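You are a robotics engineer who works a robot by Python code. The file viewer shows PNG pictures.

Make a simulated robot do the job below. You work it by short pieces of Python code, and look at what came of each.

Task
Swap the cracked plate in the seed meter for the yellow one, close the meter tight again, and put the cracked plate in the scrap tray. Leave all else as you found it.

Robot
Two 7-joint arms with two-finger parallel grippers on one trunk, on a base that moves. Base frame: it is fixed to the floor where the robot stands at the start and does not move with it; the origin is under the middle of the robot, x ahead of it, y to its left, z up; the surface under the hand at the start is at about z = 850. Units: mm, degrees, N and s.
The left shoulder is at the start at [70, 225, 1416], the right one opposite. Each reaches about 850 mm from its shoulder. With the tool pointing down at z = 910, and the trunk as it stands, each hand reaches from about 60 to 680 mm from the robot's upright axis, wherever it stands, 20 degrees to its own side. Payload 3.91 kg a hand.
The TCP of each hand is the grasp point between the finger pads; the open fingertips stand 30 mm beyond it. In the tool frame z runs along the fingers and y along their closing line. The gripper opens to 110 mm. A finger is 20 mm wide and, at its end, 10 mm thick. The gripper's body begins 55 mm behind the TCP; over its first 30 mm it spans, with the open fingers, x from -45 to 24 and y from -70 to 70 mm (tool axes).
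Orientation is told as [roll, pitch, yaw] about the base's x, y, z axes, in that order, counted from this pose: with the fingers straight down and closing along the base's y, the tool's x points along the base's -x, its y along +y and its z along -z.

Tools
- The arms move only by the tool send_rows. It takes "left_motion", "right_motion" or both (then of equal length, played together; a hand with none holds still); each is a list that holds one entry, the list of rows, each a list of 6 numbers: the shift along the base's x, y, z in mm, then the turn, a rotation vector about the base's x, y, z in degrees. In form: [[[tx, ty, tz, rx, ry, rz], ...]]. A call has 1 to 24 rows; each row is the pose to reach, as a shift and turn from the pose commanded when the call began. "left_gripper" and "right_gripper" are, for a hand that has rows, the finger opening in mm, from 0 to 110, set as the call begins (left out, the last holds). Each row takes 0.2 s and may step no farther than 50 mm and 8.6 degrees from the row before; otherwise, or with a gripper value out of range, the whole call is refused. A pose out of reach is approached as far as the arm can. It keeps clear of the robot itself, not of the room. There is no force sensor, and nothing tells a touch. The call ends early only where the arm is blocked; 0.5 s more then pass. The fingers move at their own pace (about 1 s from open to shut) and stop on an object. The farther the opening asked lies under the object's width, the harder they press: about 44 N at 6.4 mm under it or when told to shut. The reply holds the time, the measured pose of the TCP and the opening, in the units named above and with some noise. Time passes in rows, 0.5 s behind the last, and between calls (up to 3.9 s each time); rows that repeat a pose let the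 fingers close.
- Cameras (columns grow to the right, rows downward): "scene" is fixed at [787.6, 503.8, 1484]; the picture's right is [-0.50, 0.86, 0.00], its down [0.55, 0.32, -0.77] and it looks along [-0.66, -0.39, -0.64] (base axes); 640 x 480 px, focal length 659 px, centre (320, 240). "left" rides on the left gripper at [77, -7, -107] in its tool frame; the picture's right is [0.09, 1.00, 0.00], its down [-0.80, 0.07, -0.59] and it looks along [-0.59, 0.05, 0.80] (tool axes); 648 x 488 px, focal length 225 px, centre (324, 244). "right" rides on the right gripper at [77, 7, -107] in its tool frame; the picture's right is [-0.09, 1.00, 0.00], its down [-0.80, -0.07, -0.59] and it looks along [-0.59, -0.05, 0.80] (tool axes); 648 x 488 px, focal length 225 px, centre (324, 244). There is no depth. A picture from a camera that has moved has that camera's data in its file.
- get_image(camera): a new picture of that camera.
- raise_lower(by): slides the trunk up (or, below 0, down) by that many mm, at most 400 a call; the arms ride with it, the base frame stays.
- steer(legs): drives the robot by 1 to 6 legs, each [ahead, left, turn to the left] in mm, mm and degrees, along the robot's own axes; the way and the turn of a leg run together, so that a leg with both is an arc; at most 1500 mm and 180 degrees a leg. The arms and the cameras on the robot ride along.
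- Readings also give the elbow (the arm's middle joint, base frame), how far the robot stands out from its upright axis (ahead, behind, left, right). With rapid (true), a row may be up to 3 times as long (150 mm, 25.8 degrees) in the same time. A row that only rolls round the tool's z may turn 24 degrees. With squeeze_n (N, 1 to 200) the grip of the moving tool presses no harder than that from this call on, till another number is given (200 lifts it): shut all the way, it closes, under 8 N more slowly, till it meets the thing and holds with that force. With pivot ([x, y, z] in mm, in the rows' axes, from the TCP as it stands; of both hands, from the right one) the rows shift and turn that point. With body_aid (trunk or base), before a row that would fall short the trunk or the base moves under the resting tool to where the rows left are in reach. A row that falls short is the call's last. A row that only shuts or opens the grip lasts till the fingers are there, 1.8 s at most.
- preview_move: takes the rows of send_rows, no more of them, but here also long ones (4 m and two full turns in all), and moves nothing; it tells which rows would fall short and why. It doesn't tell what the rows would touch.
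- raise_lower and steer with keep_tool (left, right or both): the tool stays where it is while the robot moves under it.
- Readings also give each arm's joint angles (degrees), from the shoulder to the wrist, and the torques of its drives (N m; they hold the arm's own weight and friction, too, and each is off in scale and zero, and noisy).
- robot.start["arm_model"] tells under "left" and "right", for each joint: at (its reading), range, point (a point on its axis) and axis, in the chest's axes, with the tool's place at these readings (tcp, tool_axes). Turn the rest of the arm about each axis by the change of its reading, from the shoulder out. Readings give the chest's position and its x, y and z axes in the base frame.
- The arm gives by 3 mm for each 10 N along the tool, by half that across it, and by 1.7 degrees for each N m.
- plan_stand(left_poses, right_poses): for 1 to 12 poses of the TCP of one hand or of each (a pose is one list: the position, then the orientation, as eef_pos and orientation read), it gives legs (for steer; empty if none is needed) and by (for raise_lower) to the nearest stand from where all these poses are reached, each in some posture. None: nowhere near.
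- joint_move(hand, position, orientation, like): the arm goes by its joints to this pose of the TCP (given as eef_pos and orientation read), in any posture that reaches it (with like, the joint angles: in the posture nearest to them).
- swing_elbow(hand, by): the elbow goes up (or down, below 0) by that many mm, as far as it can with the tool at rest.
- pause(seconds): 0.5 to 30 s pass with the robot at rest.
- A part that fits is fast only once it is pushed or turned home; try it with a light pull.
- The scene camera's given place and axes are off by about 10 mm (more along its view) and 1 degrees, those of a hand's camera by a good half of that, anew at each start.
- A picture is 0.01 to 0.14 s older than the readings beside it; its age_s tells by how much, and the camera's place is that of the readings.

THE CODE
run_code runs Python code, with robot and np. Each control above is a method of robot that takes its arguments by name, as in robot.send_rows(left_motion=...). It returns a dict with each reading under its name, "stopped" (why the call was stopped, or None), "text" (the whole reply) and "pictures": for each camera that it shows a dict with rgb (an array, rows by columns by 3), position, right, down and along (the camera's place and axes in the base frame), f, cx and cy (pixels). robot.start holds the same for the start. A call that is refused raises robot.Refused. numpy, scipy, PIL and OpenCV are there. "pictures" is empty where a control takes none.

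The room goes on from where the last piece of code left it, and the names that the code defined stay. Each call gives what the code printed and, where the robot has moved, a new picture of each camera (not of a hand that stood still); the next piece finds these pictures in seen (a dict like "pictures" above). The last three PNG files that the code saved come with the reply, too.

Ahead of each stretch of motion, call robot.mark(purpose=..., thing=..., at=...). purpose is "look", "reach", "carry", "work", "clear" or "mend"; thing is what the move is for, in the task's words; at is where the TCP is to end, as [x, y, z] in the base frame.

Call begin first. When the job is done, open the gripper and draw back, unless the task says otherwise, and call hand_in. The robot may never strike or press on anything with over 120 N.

Request:
begin()

```text
The code runs in /workdir/runs/start0.
time: 0.0
left_eef_pos: [397.9, 469.2, 1123.5]
left_orientation: [-0.1, 0.0, 0.0]
left_finger_gap: 109.9
left_joint angles: [-25.4, 107.8, 7.1, 103.8, -67.3, 11.0, 111.1]
left_joint torques: [6.9, 10.47, 7.79, -1.45, 0.02, 0.1, -0.02]
left_elbow: [126.5, 509.1, 1493.0]
right_eef_pos: [374.5, -25.2, 1051.5]
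right_orientation: [-0.2, 0.1, 0.0]
right_finger_gap: 110.2
right_joint angles: [1.0, 0.6, -34.3, 113.2, 2.7, -113.6, 31.8]
right_joint torques: [8.24, -5.45, -0.37, 8.62, -0.11, -0.05, -0.02]
right_elbow: [91.8, -218.0, 1115.8]
trunk travel left (down, up): [-911.0, 29.0]
robot x, y, heading: [-2.4, -1.1, 0.1]
stands out: [445.0, 265.0, 583.0, 288.0]
chest position: [4.4, 2.5, 1415.4]
chest axes: [[1.0, 0.0, -0.0028], [0.0, 1.0, -0.0021], [0.0028, 0.0021, 1.0]]
at 0 s; pictures: scene, right, left
```

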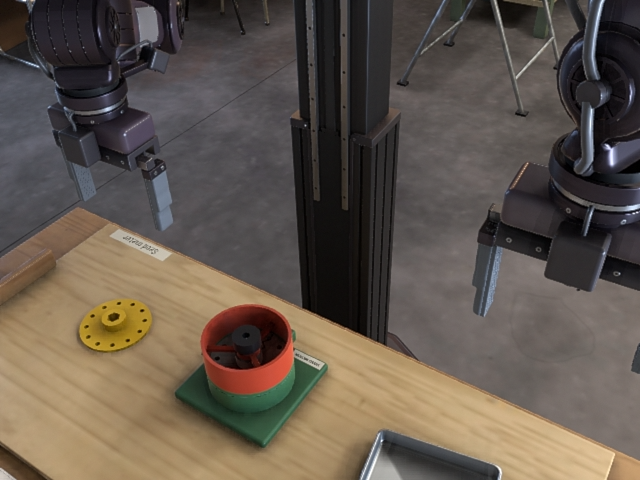

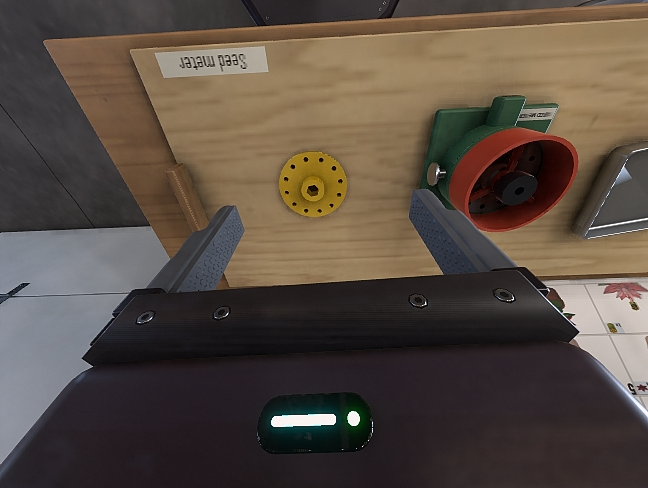

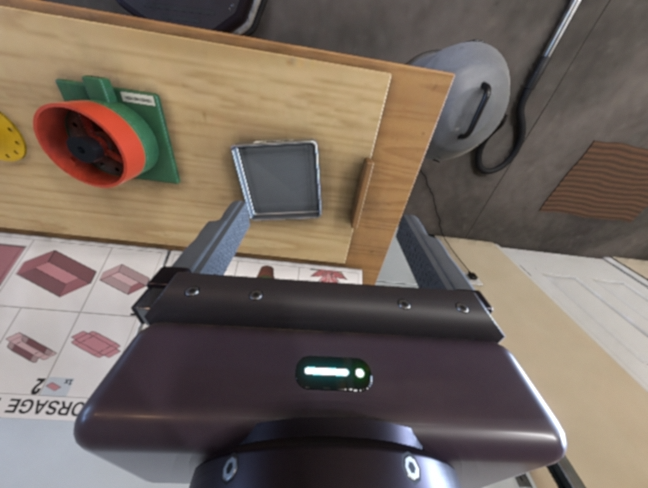

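```python
from PIL import Image
import cv2
P = robot.start["pictures"]
for k,v in P.items():
    print(k, {a:(np.round(b,3).tolist() if a!='rgb' else b.shape) for a,b in v.items()})
def crop(img, box, s, name):
    im = Image.fromarray(img).crop(box)
    im = im.resize((im.width*s, im.height*s), Image.BICUBIC)
    im.save(name)
crop(P['scene']['rgb'], (160,280,350,460), 5, 'a.png')
crop(P['right']['rgb'], (400,80,600,250), 5, 'b.png')
crop(P['left']['rgb'], (10,60,200,200), 5, 'c.png')
print(robot.start.keys())
print(robot.start['arm_model'])
```

```text
scene {'position': [787.6, 503.8, 1484.0], 'right': [-0.505, 0.863, 0.0], 'down': [0.554, 0.324, -0.767], 'along': [-0.662, -0.387, -0.641], 'f': 659.4, 'cx': 320.0, 'cy': 240.0, 'age_s': 0.089, 'rgb': (480, 640, 3)}
right {'position': [297.0, -19.2, 1157.2], 'right': [0.088, 0.996, -0.001], 'down': [0.801, -0.07, 0.595], 'along': [0.592, -0.053, -0.804], 'f': 224.9, 'cx': 324.0, 'cy': 244.0, 'age_s': 0.082, 'rgb': (488, 648, 3)}
left {'position': [319.3, 461.7, 1230.3], 'right': [-0.088, 0.996, -0.0], 'down': [0.801, 0.071, 0.594], 'along': [0.592, 0.052, -0.804], 'f': 224.9, 'cx': 324.0, 'cy': 244.0, 'age_s': 0.082, 'rgb': (488, 648, 3)}
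dict_keys(['stopped', 'text', 'time', 'left_eef_pos', 'left_orientation', 'left_finger_gap', 'left_joint angles', 'left_joint torques', 'left_elbow', 'right_eef_pos', 'right_orientation', 'right_finger_gap', 'right_joint angles', 'right_joint torques', 'right_elbow', 'trunk travel left (down, up)', 'robot x, y, heading', 'stands out', 'chest position', 'chest axes', 'pictures', 'arm_model'])
{'left': {'at': [-25.38, 107.85, 7.05, 103.8, -67.34, 11.0, 111.13], 'range': [[-66.0, 170.0], [-23.0, 147.0], [-147.0, 147.0], [2.0, 144.0], [-84.0, 84.0], [-115.0, 115.0], [-172.0, 172.0]], 'point': [[66.0, 152.1, 0.7], [66.0, 222.1, 0.8], [77.8, 307.7, 26.0], [124.2, 506.7, 78.3], [384.6, 450.1, -24.6], [390.2, 463.7, -98.2], [390.4, 463.9, -153.2]], 'axis': [[0.0, -1.0, -0.0021], [0.9046, 0.0009, -0.4262], [-0.1306, -0.9513, -0.2793], [-0.2915, 0.3061, -0.9063], [-0.3528, -0.915, -0.1955], [-0.9328, 0.3604, -0.0033], [-0.0048, -0.0033, 1.0]], 'slides': [False, False, False, False, False, False, False], 'tcp': [391.1, 464.3, -288.2], 'tool_axes': [[-1.0, 0.0, -0.0048], [0.0, 1.0, 0.0033], [0.0048, 0.0033, -1.0]]}, 'right': {'at': [0.97, 0.64, -34.27, 113.23, 2.68, -113.58, 31.81], 'range': [[-66.0, 170.0], [-23.0, 147.0], [-147.0, 147.0], [2.0, 144.0], [-84.0, 84.0], [-115.0, 115.0], [-172.0, 172.0]], 'point': [[66.0, -157.9, 0.1], [66.0, -227.9, -0.1], [67.8, -228.8, -90.1], [88.5, -219.4, -299.8], [309.6, -66.6, -202.7], [367.9, -30.5, -172.3], [368.1, -30.3, -227.3]], 'axis': [[0.0, -1.0, -0.0021], [-0.9998, 0.0, -0.0198], [0.0198, -0.009, -0.9998], [0.5628, -0.8264, 0.0186], [0.3442, 0.2138, -0.9142], [0.5271, -0.8498, -0.0003], [0.0046, 0.0032, -1.0]], 'slides': [False, False, False, False, False, False, False], 'tcp': [368.7, -29.9, -362.3], 'tool_axes': [[-1.0, 0.0001, -0.0046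], [0.0, 1.0, 0.0032], [0.0046, 0.0032, -1.0]]}}
at 0 s; pictures: a.png, b.png, c.png
```

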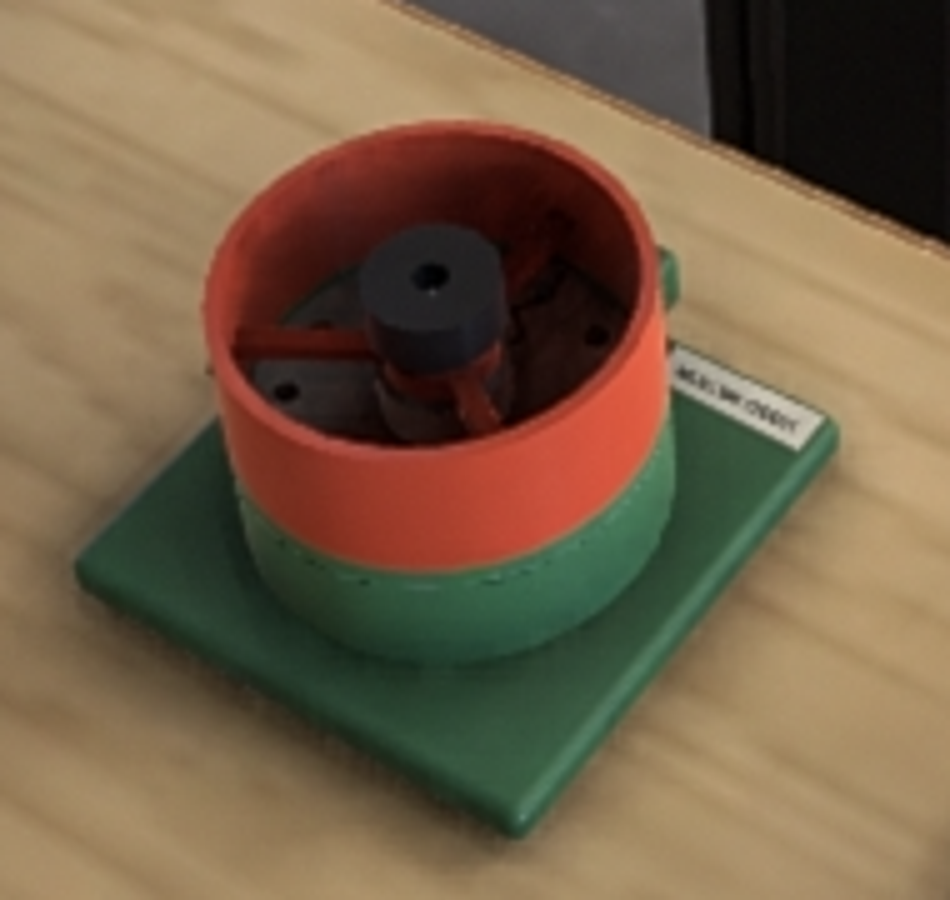

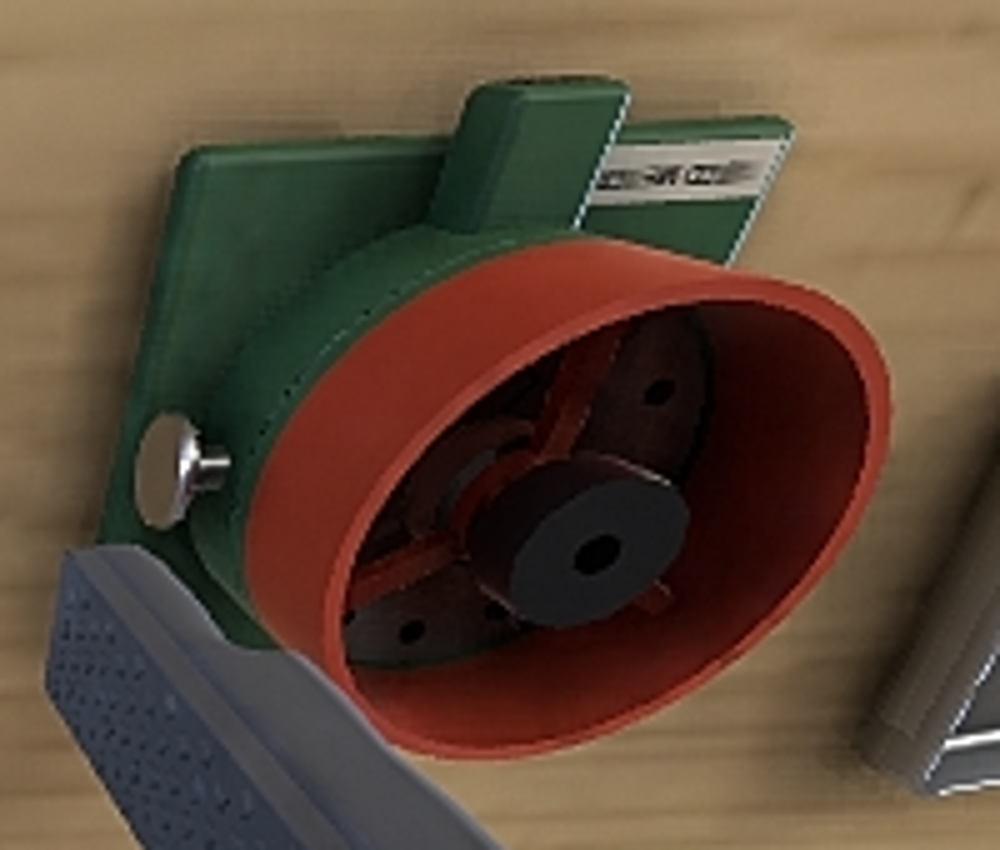

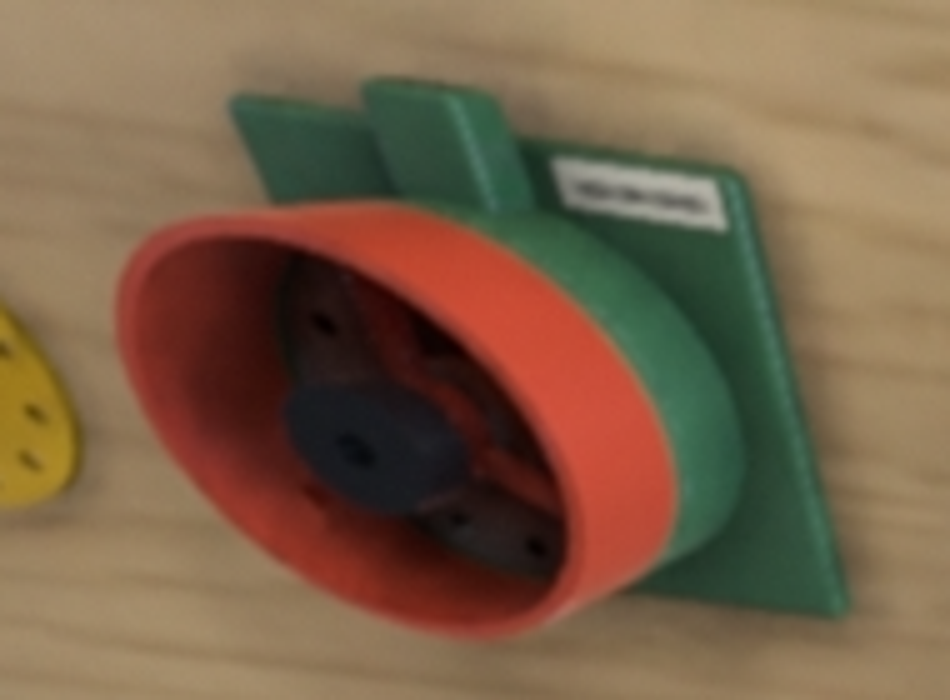

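```python
def grab(cam, n=6):
    ims=[]; 
    for i in range(n):
        r = robot.get_image(camera=cam)
        p = r['pictures'][cam]
        ims.append(p['rgb'].astype(np.float32))
    q = dict(p); q['rgb'] = np.mean(ims,0)
    q['r']=r
    return q
def show(q, box, s, name, gamma=1.0, grid=0):
    img = np.clip(q['rgb'] if isinstance(q,dict) else q,0,255).astype(np.float32)
    x0,y0,x1,y1 = box
    c = img[y0:y1, x0:x1]
    c = cv2.resize(c, None, fx=s, fy=s, interpolation=cv2.INTER_CUBIC)
    c = (np.clip(c,0,255)/255)**gamma*255
    c = np.ascontiguousarray(c.astype(np.uint8))
    if grid:
        for x in range((x0//grid+1)*grid, x1, grid):
            X=int((x-x0+0.5)*s); cv2.line(c,(X,0),(X,8),(0,255,255),1); cv2.putText(c,str(x),(X-12,20),0,0.4,(0,255,255),1)
        for y in range((y0//grid+1)*grid, y1, grid):
            Y=int((y-y0+0.5)*s); cv2.line(c,(0,Y),(8,Y),(0,255,255),1); cv2.putText(c,str(y),(10,Y+4),0,0.4,(0,255,255),1)
    Image.fromarray(c).save(name)
S0=grab('scene'); R0=grab('right'); L0=grab('left')
print(S0['r']['time'], R0['r']['time'], L0['r']['time'])
show(S0,(190,290,310,420),8,'a.png',0.6,10)
show(R0,(415,110,590,240),6,'b.png',0.6,10)
show(R0,(270,140,360,230),10,'c.png',1,10)
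```

```text
Traceback (most recent call last):
  File "code2", line 25, in <module>
    print(S0['r']['time'], R0['r']['time'], L0['r']['time'])
          ~~~~~~~^^^^^^^^
KeyError: 'time'
at 0 s; pictures: none, as the robot has not moved
```

```python
print(S0['r'].keys(), S0['r']['text'])
show(S0,(190,290,310,420),8,'a.png',0.6,10)
show(R0,(415,110,590,240),6,'b.png',0.6,10)
show(R0,(270,140,360,230),10,'c.png',1,10)
```

```text
dict_keys(['stopped', 'text', 'taken', 'pictures']) taken
at 0 s; pictures: a.png, b.png, c.png
```

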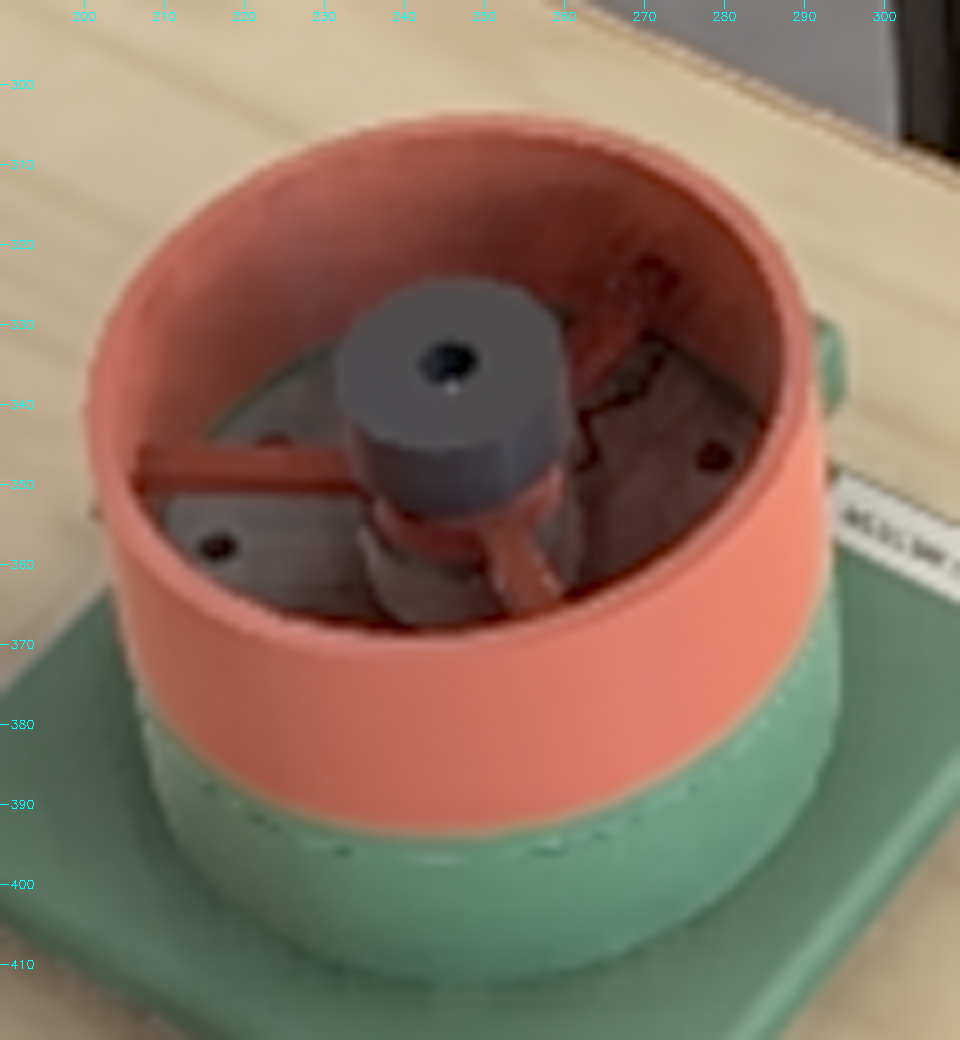

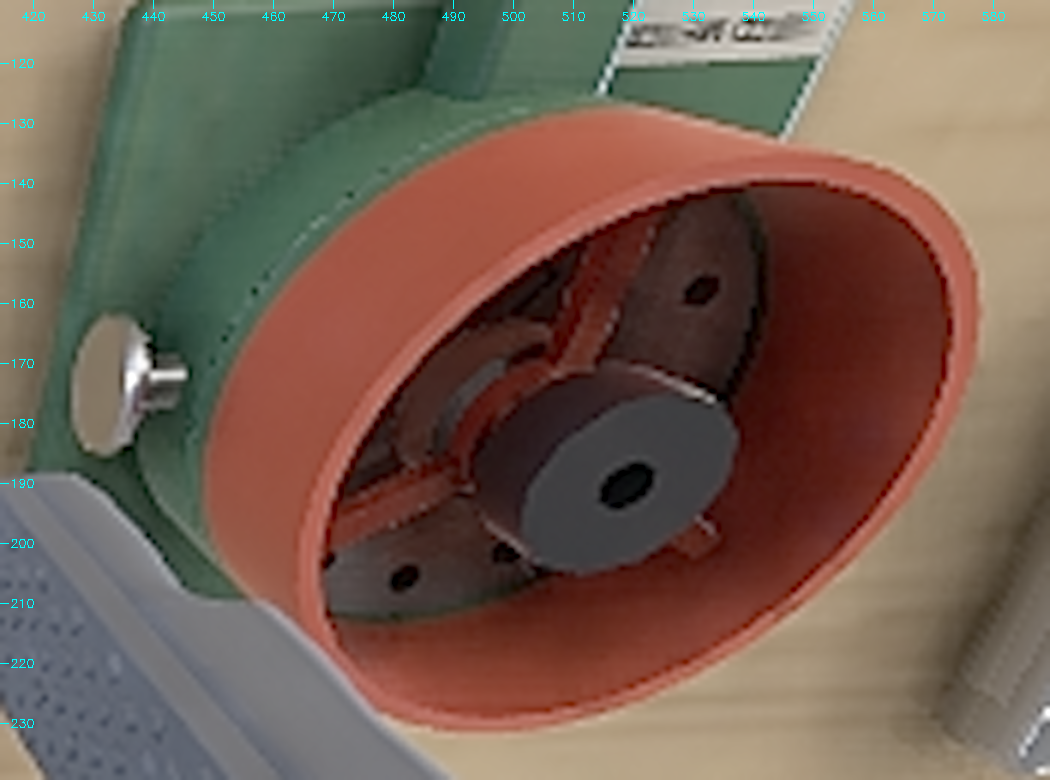

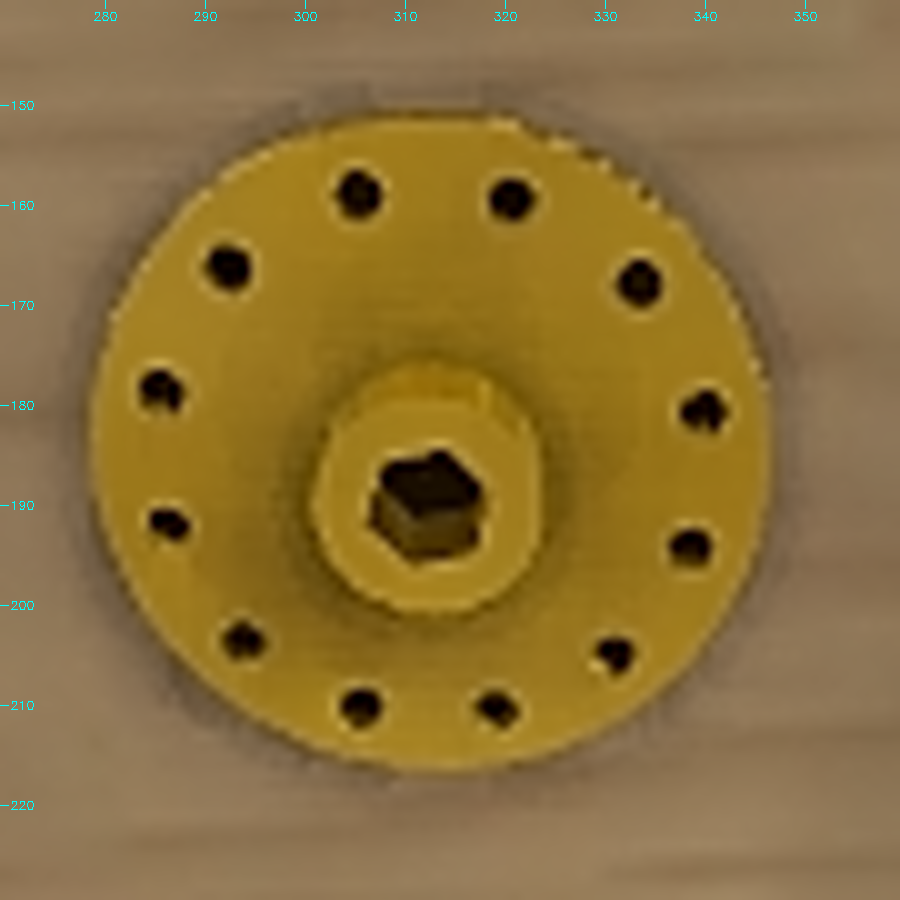

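```python
show(S0,(60,280,350,460),4,'a.png',0.8,10)
show(L0,(0,60,340,240),4,'b.png',0.8,10)
show(R0,(400,80,648,260),5,'c.png',0.8,10)
```

```text
at 0 s; pictures: a.png, b.png, c.png
```

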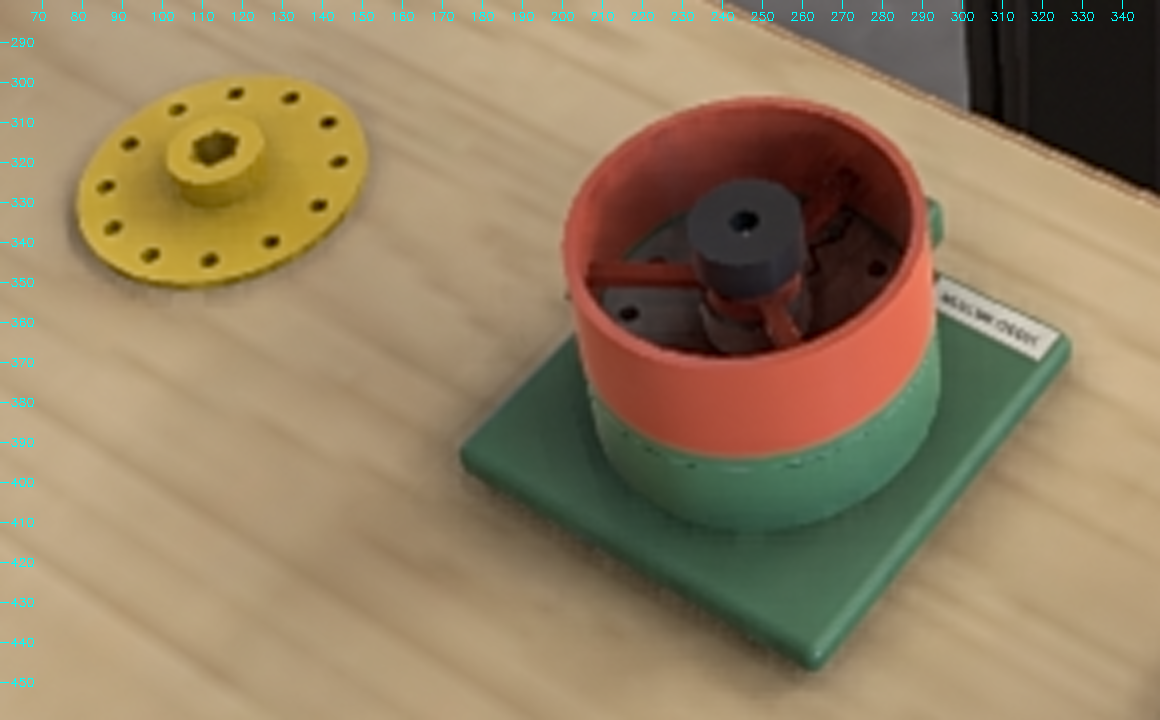

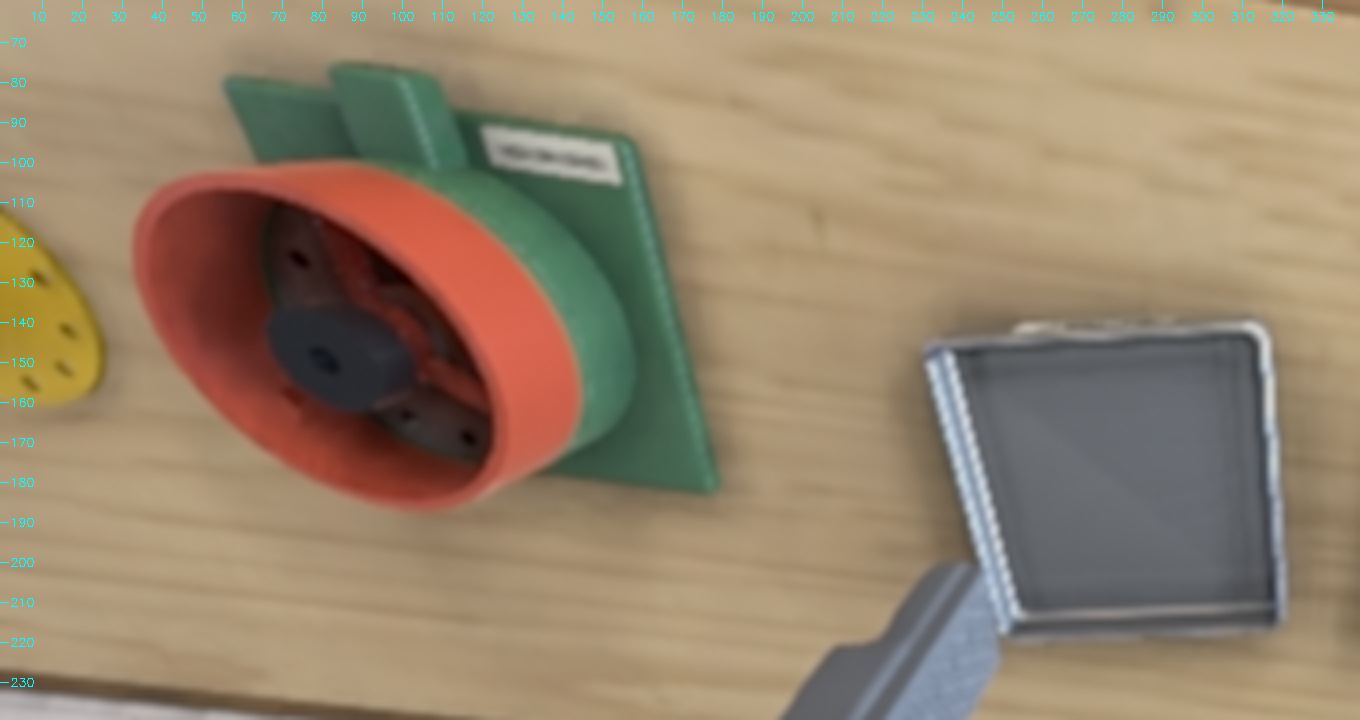

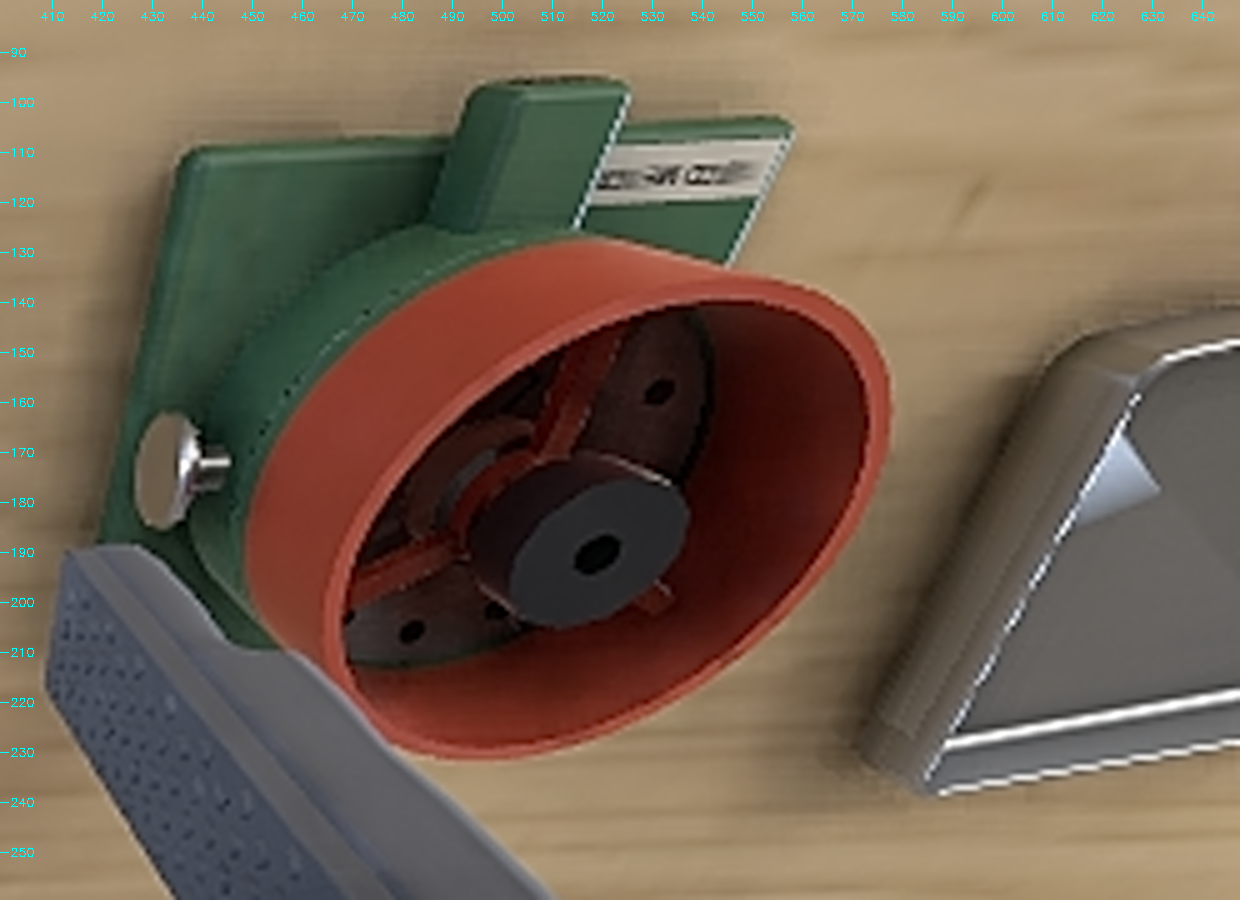

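```python
from scipy.optimize import least_squares
from scipy.spatial.transform import Rotation as Rot
def cam(q):
    R=np.array([q['right'],q['down'],q['along']],float)
    return np.array(q['position'],float),R,q['f'],q['cx'],q['cy']
def ray(q,uv):
    p,R,f,cx,cy=cam(q)
    d=R.T@np.array([(uv[0]+.5-cx)/f,(uv[1]+.5-cy)/f,1]); return p,d/np.linalg.norm(d)
def proj(q,X):
    p,R,f,cx,cy=cam(q); v=(np.asarray(X,float)-p)@R.T
    return np.stack([f*v[...,0]/v[...,2]+cx-.5,f*v[...,1]/v[...,2]+cy-.5],-1)
def onz(q,uv,z):
    p,d=ray(q,uv); return p+d*(z-p[2])/d[2]
def tri(obs):
    A=np.zeros((3,3));b=np.zeros(3)
    for q,uv in obs:
        p,d=ray(q,uv);M=np.eye(3)-np.outer(d,d);A+=M;b+=M@p
    X=np.linalg.solve(A,b)
    return X,[np.round(proj(q,X)-uv,1) for q,uv in obs]
np.set_printoptions(precision=2,suppress=True)
pts={
'knob':[(S0,(245.3,334.7)),(R0,(518.8,190.3)),(L0,(80.3,149.5))],
'yhub':[(S0,(113.2,316.6)),(R0,(312.2,190.1))],
'labelc1':[(S0,(324.3,363.0)),(R0,(556.5,107.3)),(L0,(153,95))],
'labelc2':[(S0,(319.6,369.5)),(R0,(550,119)),(L0,(155,105.6))],
'hole1':[(S0,(278.7,346.7)),(R0,(531.3,157.8))],
'basecornerFL':[(S0,(263,444)),(L0,(178,181.5))],
'basecornerBR':[(R0,(437,110)),(L0,(56.5,79.5))],
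}
for k,o in pts.items(): print(k,*tri(o))
for q in (S0,R0,L0): print(cam(q)[0])
show(S0,(340,400,640,480),4,'a.png',0.8,10)
show(S0,(0,190,220,330),5,'b.png',0.8,10)
show(R0,(30,20,330,300),4,'c.png',0.8,10)
```

```text
knob [410.06 178.69 939.41] [array([-7.7, -0.9]), array([6.1, 1.9]), array([ 4.5, -5. ])]
yhub [415.26 -37.9  858.22] [array([-8.8, -1.1]), array([ 5.6, -5.7])]
labelc1 [350.21 242.34 867.15] [array([-9. , -0.5]), array([5.1, 3.3]), array([ 4.2, -6.9])]
labelc2 [361.88 241.63 867.34] [array([-9.8, -0.7]), array([5.6, 3.4]), array([ 4.6, -7.1])]
hole1 [383.31 206.31 903.03] [array([-5.3,  2.6]), array([ 7. , -4.7])]
basecornerFL [475.48 246.88 877.09] [array([-4.4, -5.5]), array([5.4, 0.5])]
basecornerBR [345.84 107.58 858.6 ] [array([-1.2,  7.1]), array([-2.4, -6.6])]
[ 787.6  503.8 1484. ]
[ 297.   -19.2 1157.2]
[ 319.3  461.7 1230.3]
at 0 s; pictures: a.png, b.png, c.png
```

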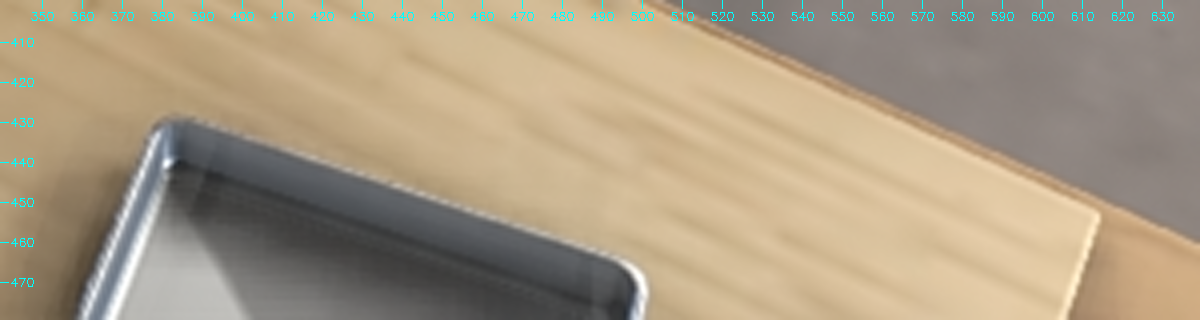

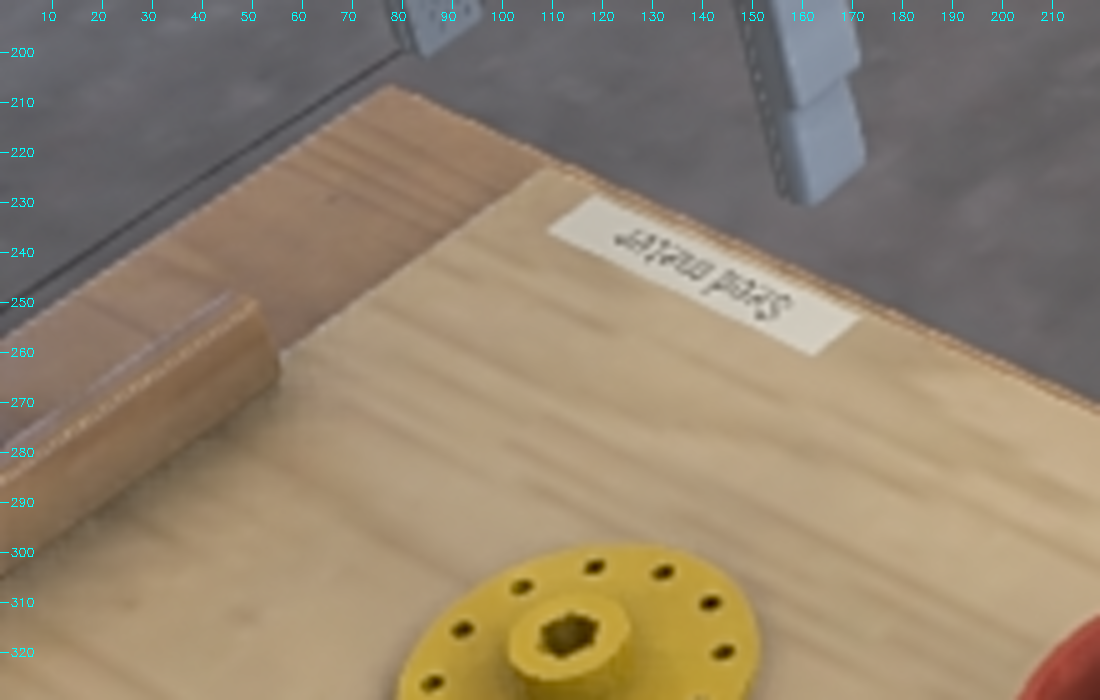

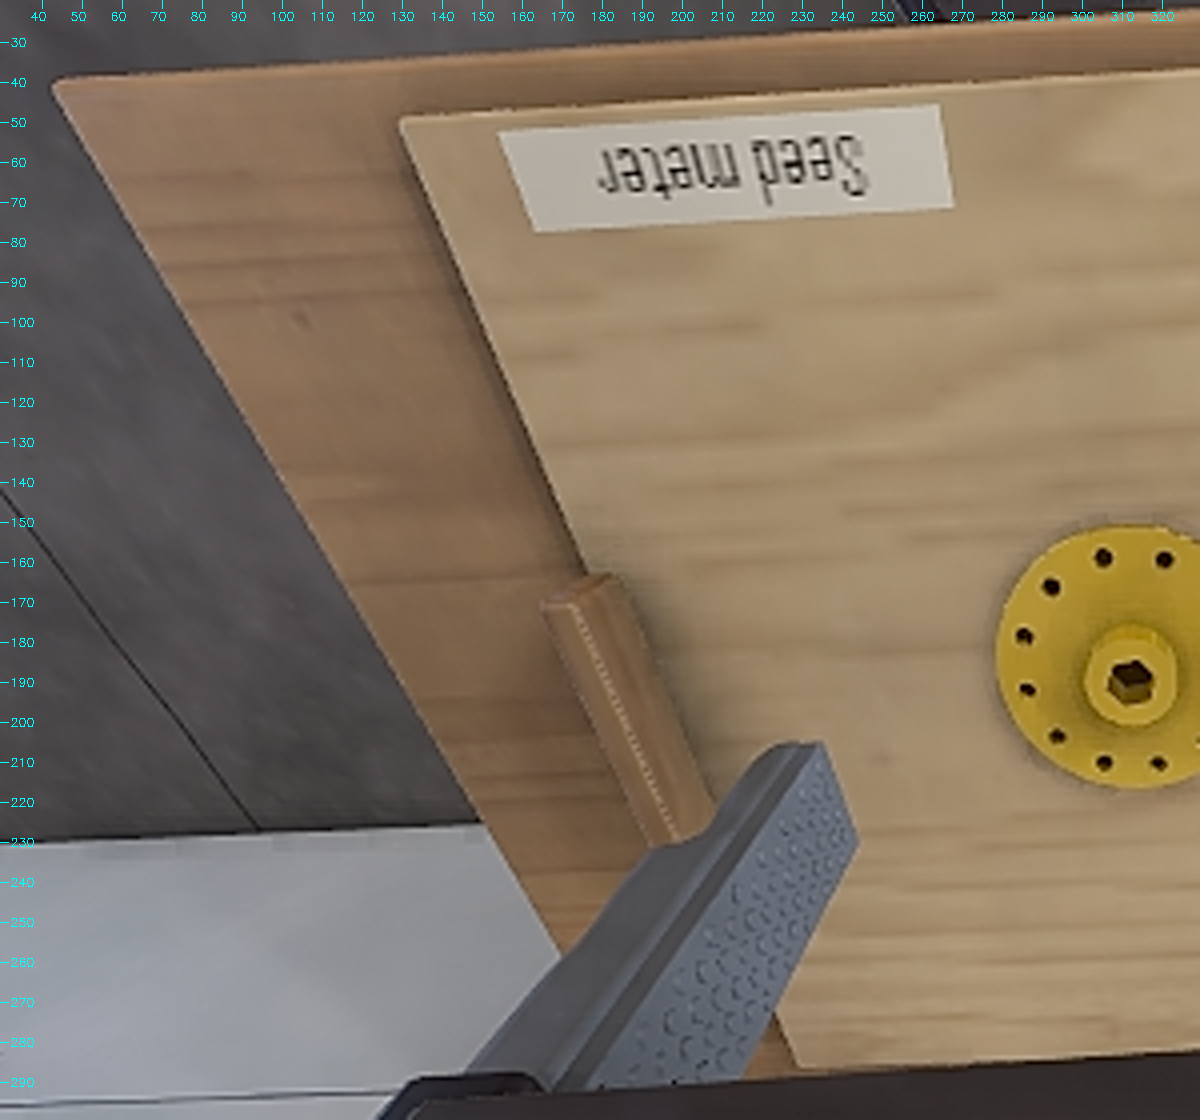

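```python
R_TOOL0=np.diag([-1.,1,-1])
def toolR(ori): return Rot.from_euler('xyz',ori,degrees=True).as_matrix()@R_TOOL0
st=robot.start
for h,q in (('right',R0),('left',L0)):
    p=np.array(st[h+'_eef_pos']);R=toolR(st[h+'_orientation'])
    c=cam(q); print(h,'cam in tool',R.T@(c[0]-p), (c[1]@R).round(4).tolist())
    for sy in(-1,1):
        for sx in (1,-1):
            X=p+R@np.array([10*sx,55*sy,30]); print(h,sy,sx,proj(q,X),proj(S0,X))
show(R0,(195,175,465,300),5,'a.png',0.7,10)
show(L0,(195,175,465,300),5,'b.png',0.7,10)
a=S0['rgb']
A=np.concatenate([a[140:240,55:185],a[230:330,450:580]],1)
show(S0,(55,140,190,240),8,'c.png',0.7,10)
```

```text
right cam in tool [  77.68    5.63 -105.58] [[-0.0879, 0.9961, -0.0024], [-0.7998, -0.072, -0.5959], [-0.5939, -0.0504, 0.803]]
right -1 1 [242.53 210.52] [ 80.77 183.27]
right -1 -1 [250.8  234.85] [ 68.35 191.59]
right 1 1 [407.57 197.13] [149.81 211.26]
right 1 -1 [403.76 223.31] [137.9  220.55]
left cam in tool [  78.6    -7.69 -106.79] [[0.0879, 0.9961, -0.0014], [-0.8012, 0.0699, -0.5943], [-0.592, 0.0533, 0.8042]]
left -1 1 [242.47 198.49] [468.61 298.69]
left -1 -1 [246.   224.36] [459.89 313.75]
left 1 1 [405.62 211.43] [604.53 350.1 ]
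left 1 -1 [397.37 235.46] [598.7  367.84]
at 0 s; pictures: a.png, b.png, c.png
```

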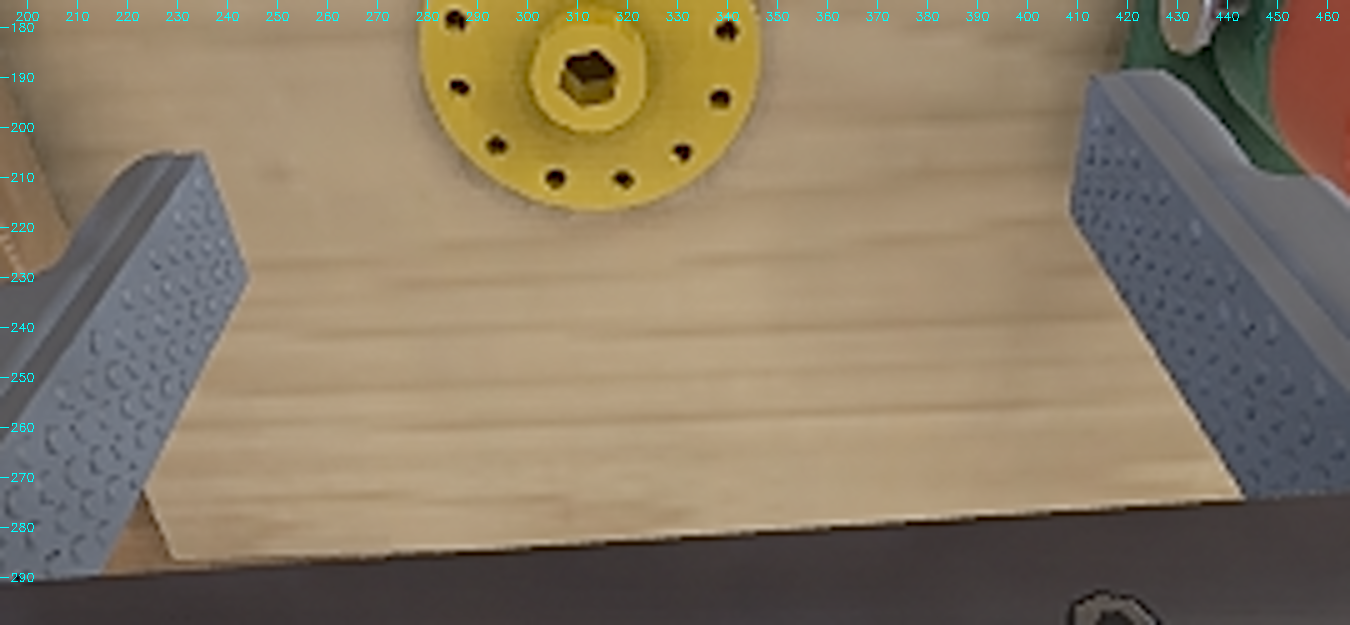

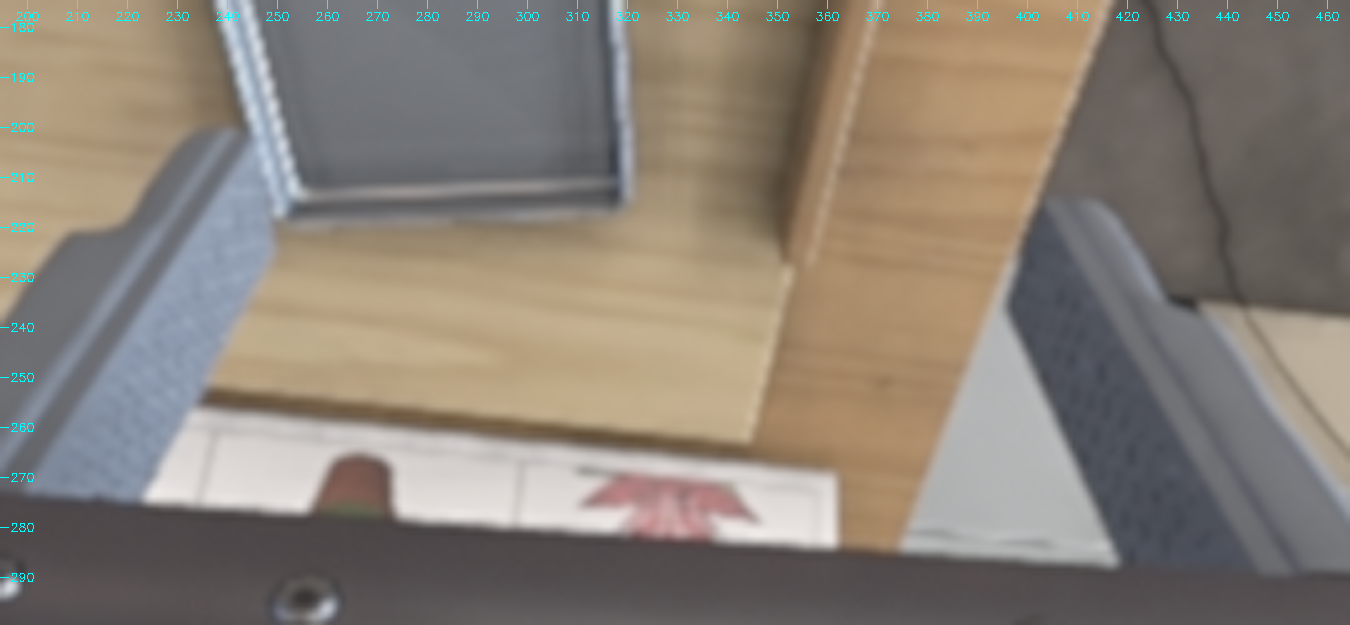

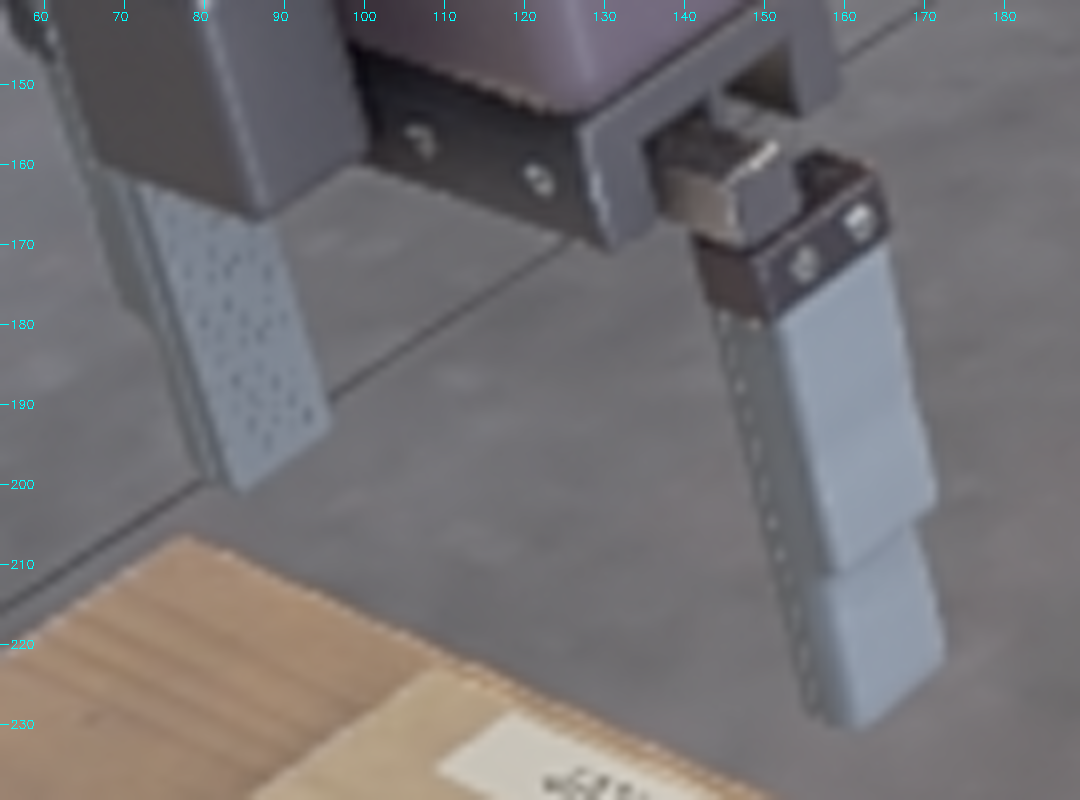

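```python
for i in range(4):
    p=robot.get_image(camera='right')['pictures']['right']; print(p['position'],p['right'],p['down'],p['along'],p['age_s'])
print(robot.start['pictures']['right']['position'], robot.start['pictures']['right']['along'])
print(robot.start['right_eef_pos'],robot.start['right_orientation'])
show(S0,(460,200,560,330),8,'a.png',0.7,10)
show(R0,(70,250,600,380),2,'b.png',0.6,20)
show(L0,(70,250,600,380),2,'c.png',0.6,20)
```

```text
[ 297.   -19.2 1157.2] [ 0.09  1.   -0.  ] [ 0.8  -0.07  0.59] [ 0.59 -0.05 -0.8 ] 0.082
[ 297.   -19.2 1157.2] [ 0.09  1.   -0.  ] [ 0.8  -0.07  0.59] [ 0.59 -0.05 -0.8 ] 0.082
[ 297.   -19.2 1157.2] [ 0.09  1.   -0.  ] [ 0.8  -0.07  0.59] [ 0.59 -0.05 -0.8 ] 0.082
[ 297.   -19.2 1157.2] [ 0.09  1.   -0.  ] [ 0.8  -0.07  0.59] [ 0.59 -0.05 -0.8 ] 0.082
[ 297.   -19.2 1157.2] [ 0.59 -0.05 -0.8 ]
[374.5, -25.2, 1051.5] [-0.2, 0.1, 0.0]
at 0 s; pictures: a.png, b.png, c.png
```

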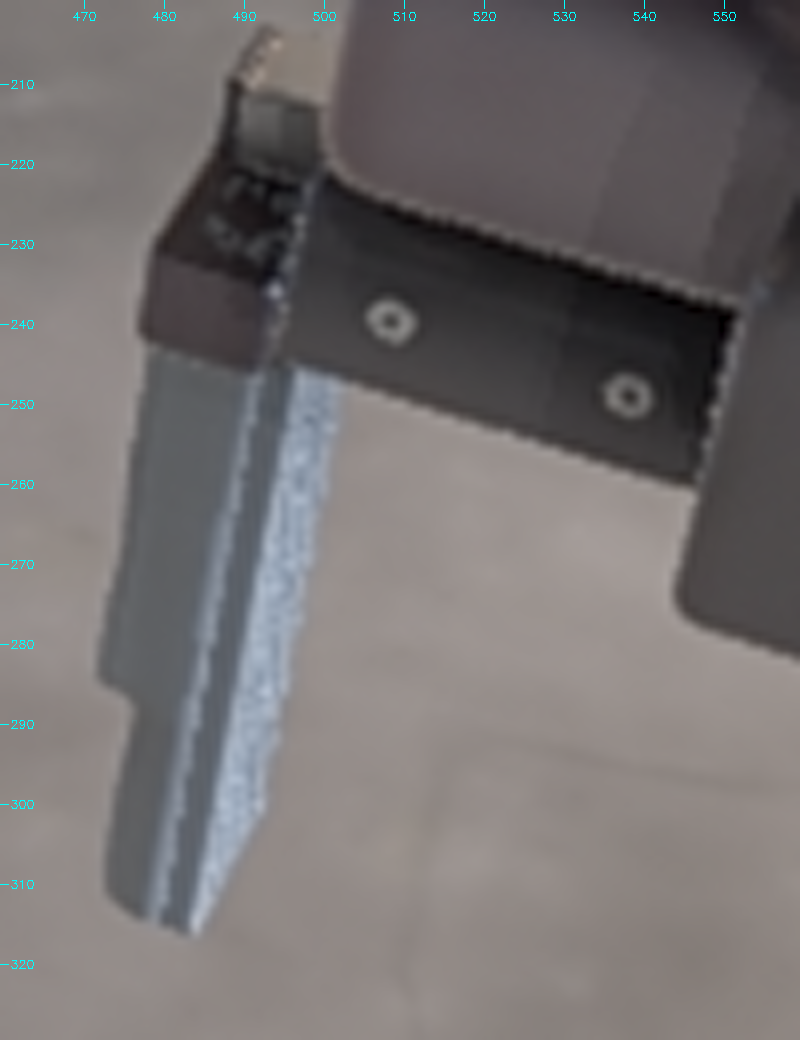

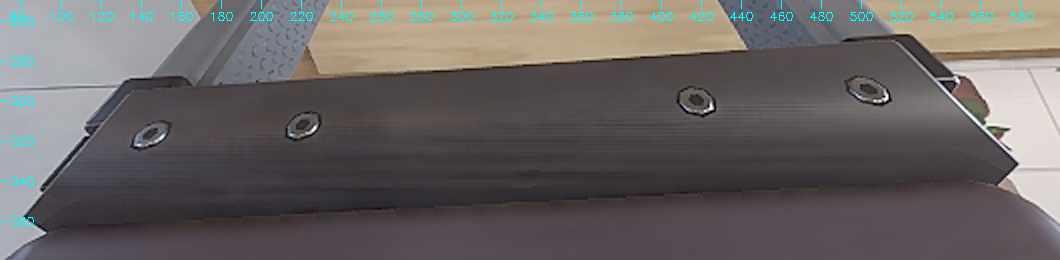

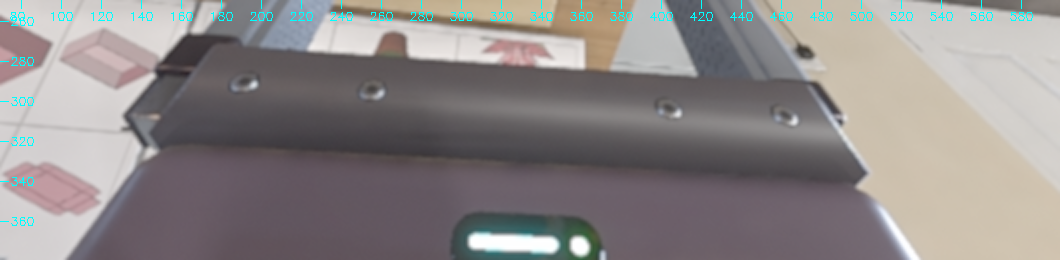

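```python
def tiles(items, s=10, r=14, name='a.png', cols=4, gamma=0.7):
    T=[]
    for q,(u,v) in items:
        img=np.pad(np.clip(q['rgb'],0,255).astype(np.float32),((40,40),(40,40),(0,0)))
        ui,vi=int(round(u)),int(round(v))
        c=img[vi-r+40:vi+r+41,ui-r+40:ui+r+41]
        c=cv2.resize(c,None,fx=s,fy=s,interpolation=cv2.INTER_CUBIC)
        c=np.ascontiguousarray(((np.clip(c,0,255)/255)**gamma*255).astype(np.uint8))
        X=int((u-ui+r+.5)*s);Y=int((v-vi+r+.5)*s)
        cv2.drawMarker(c,(X,Y),(0,255,0),cv2.MARKER_CROSS,14,1)
        cv2.putText(c,f"{u:.1f},{v:.1f}",(3,14),0,0.45,(0,255,255),1)
        cv2.rectangle(c,(0,0),(c.shape[1]-1,c.shape[0]-1),(255,255,255),1)
        T.append(c)
    while len(T)%cols: T.append(np.zeros_like(T[0]))
    Image.fromarray(np.concatenate([np.concatenate(T[i:i+cols],1) for i in range(0,len(T),cols)],0)).save(name)
tiles([(R0,(145,317)),(R0,(221,312.5)),(R0,(418,300)),(R0,(503.5,295)),
       (L0,(191.3,291)),(L0,(255.5,294.7)),(L0,(403.7,304)),(L0,(462,307.3)),
       (R0,(235.4,205)),(R0,(244.3,230)),(R0,(412.3,189.8)),(R0,(408.5,217)),
       (L0,(244.5,201)),(L0,(249.5,225.5)),(L0,(403.3,214.3)),(L0,(395.8,236))],name='a.png')
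tiles([(R0,(154,52.3)),(R0,(163,77.6)),(R0,(264,45.5)),(R0,(268,71.3)),
       (S0,(118.7,228.3)),(S0,(109,235.7)),(S0,(172,252.8)),(S0,(162,260.7)),
       (S0,(614.3,453)),(L0,(392,72)),(S0,(108.5,223)),(R0,(129.5,49)),
       (S0,(77.5,206.3)),(R0,(42.5,40)),(R0,(593,119)),(L0,(203.8,113.5))],name='b.png')
```

```text
at 0 s; pictures: a.png, b.png
```

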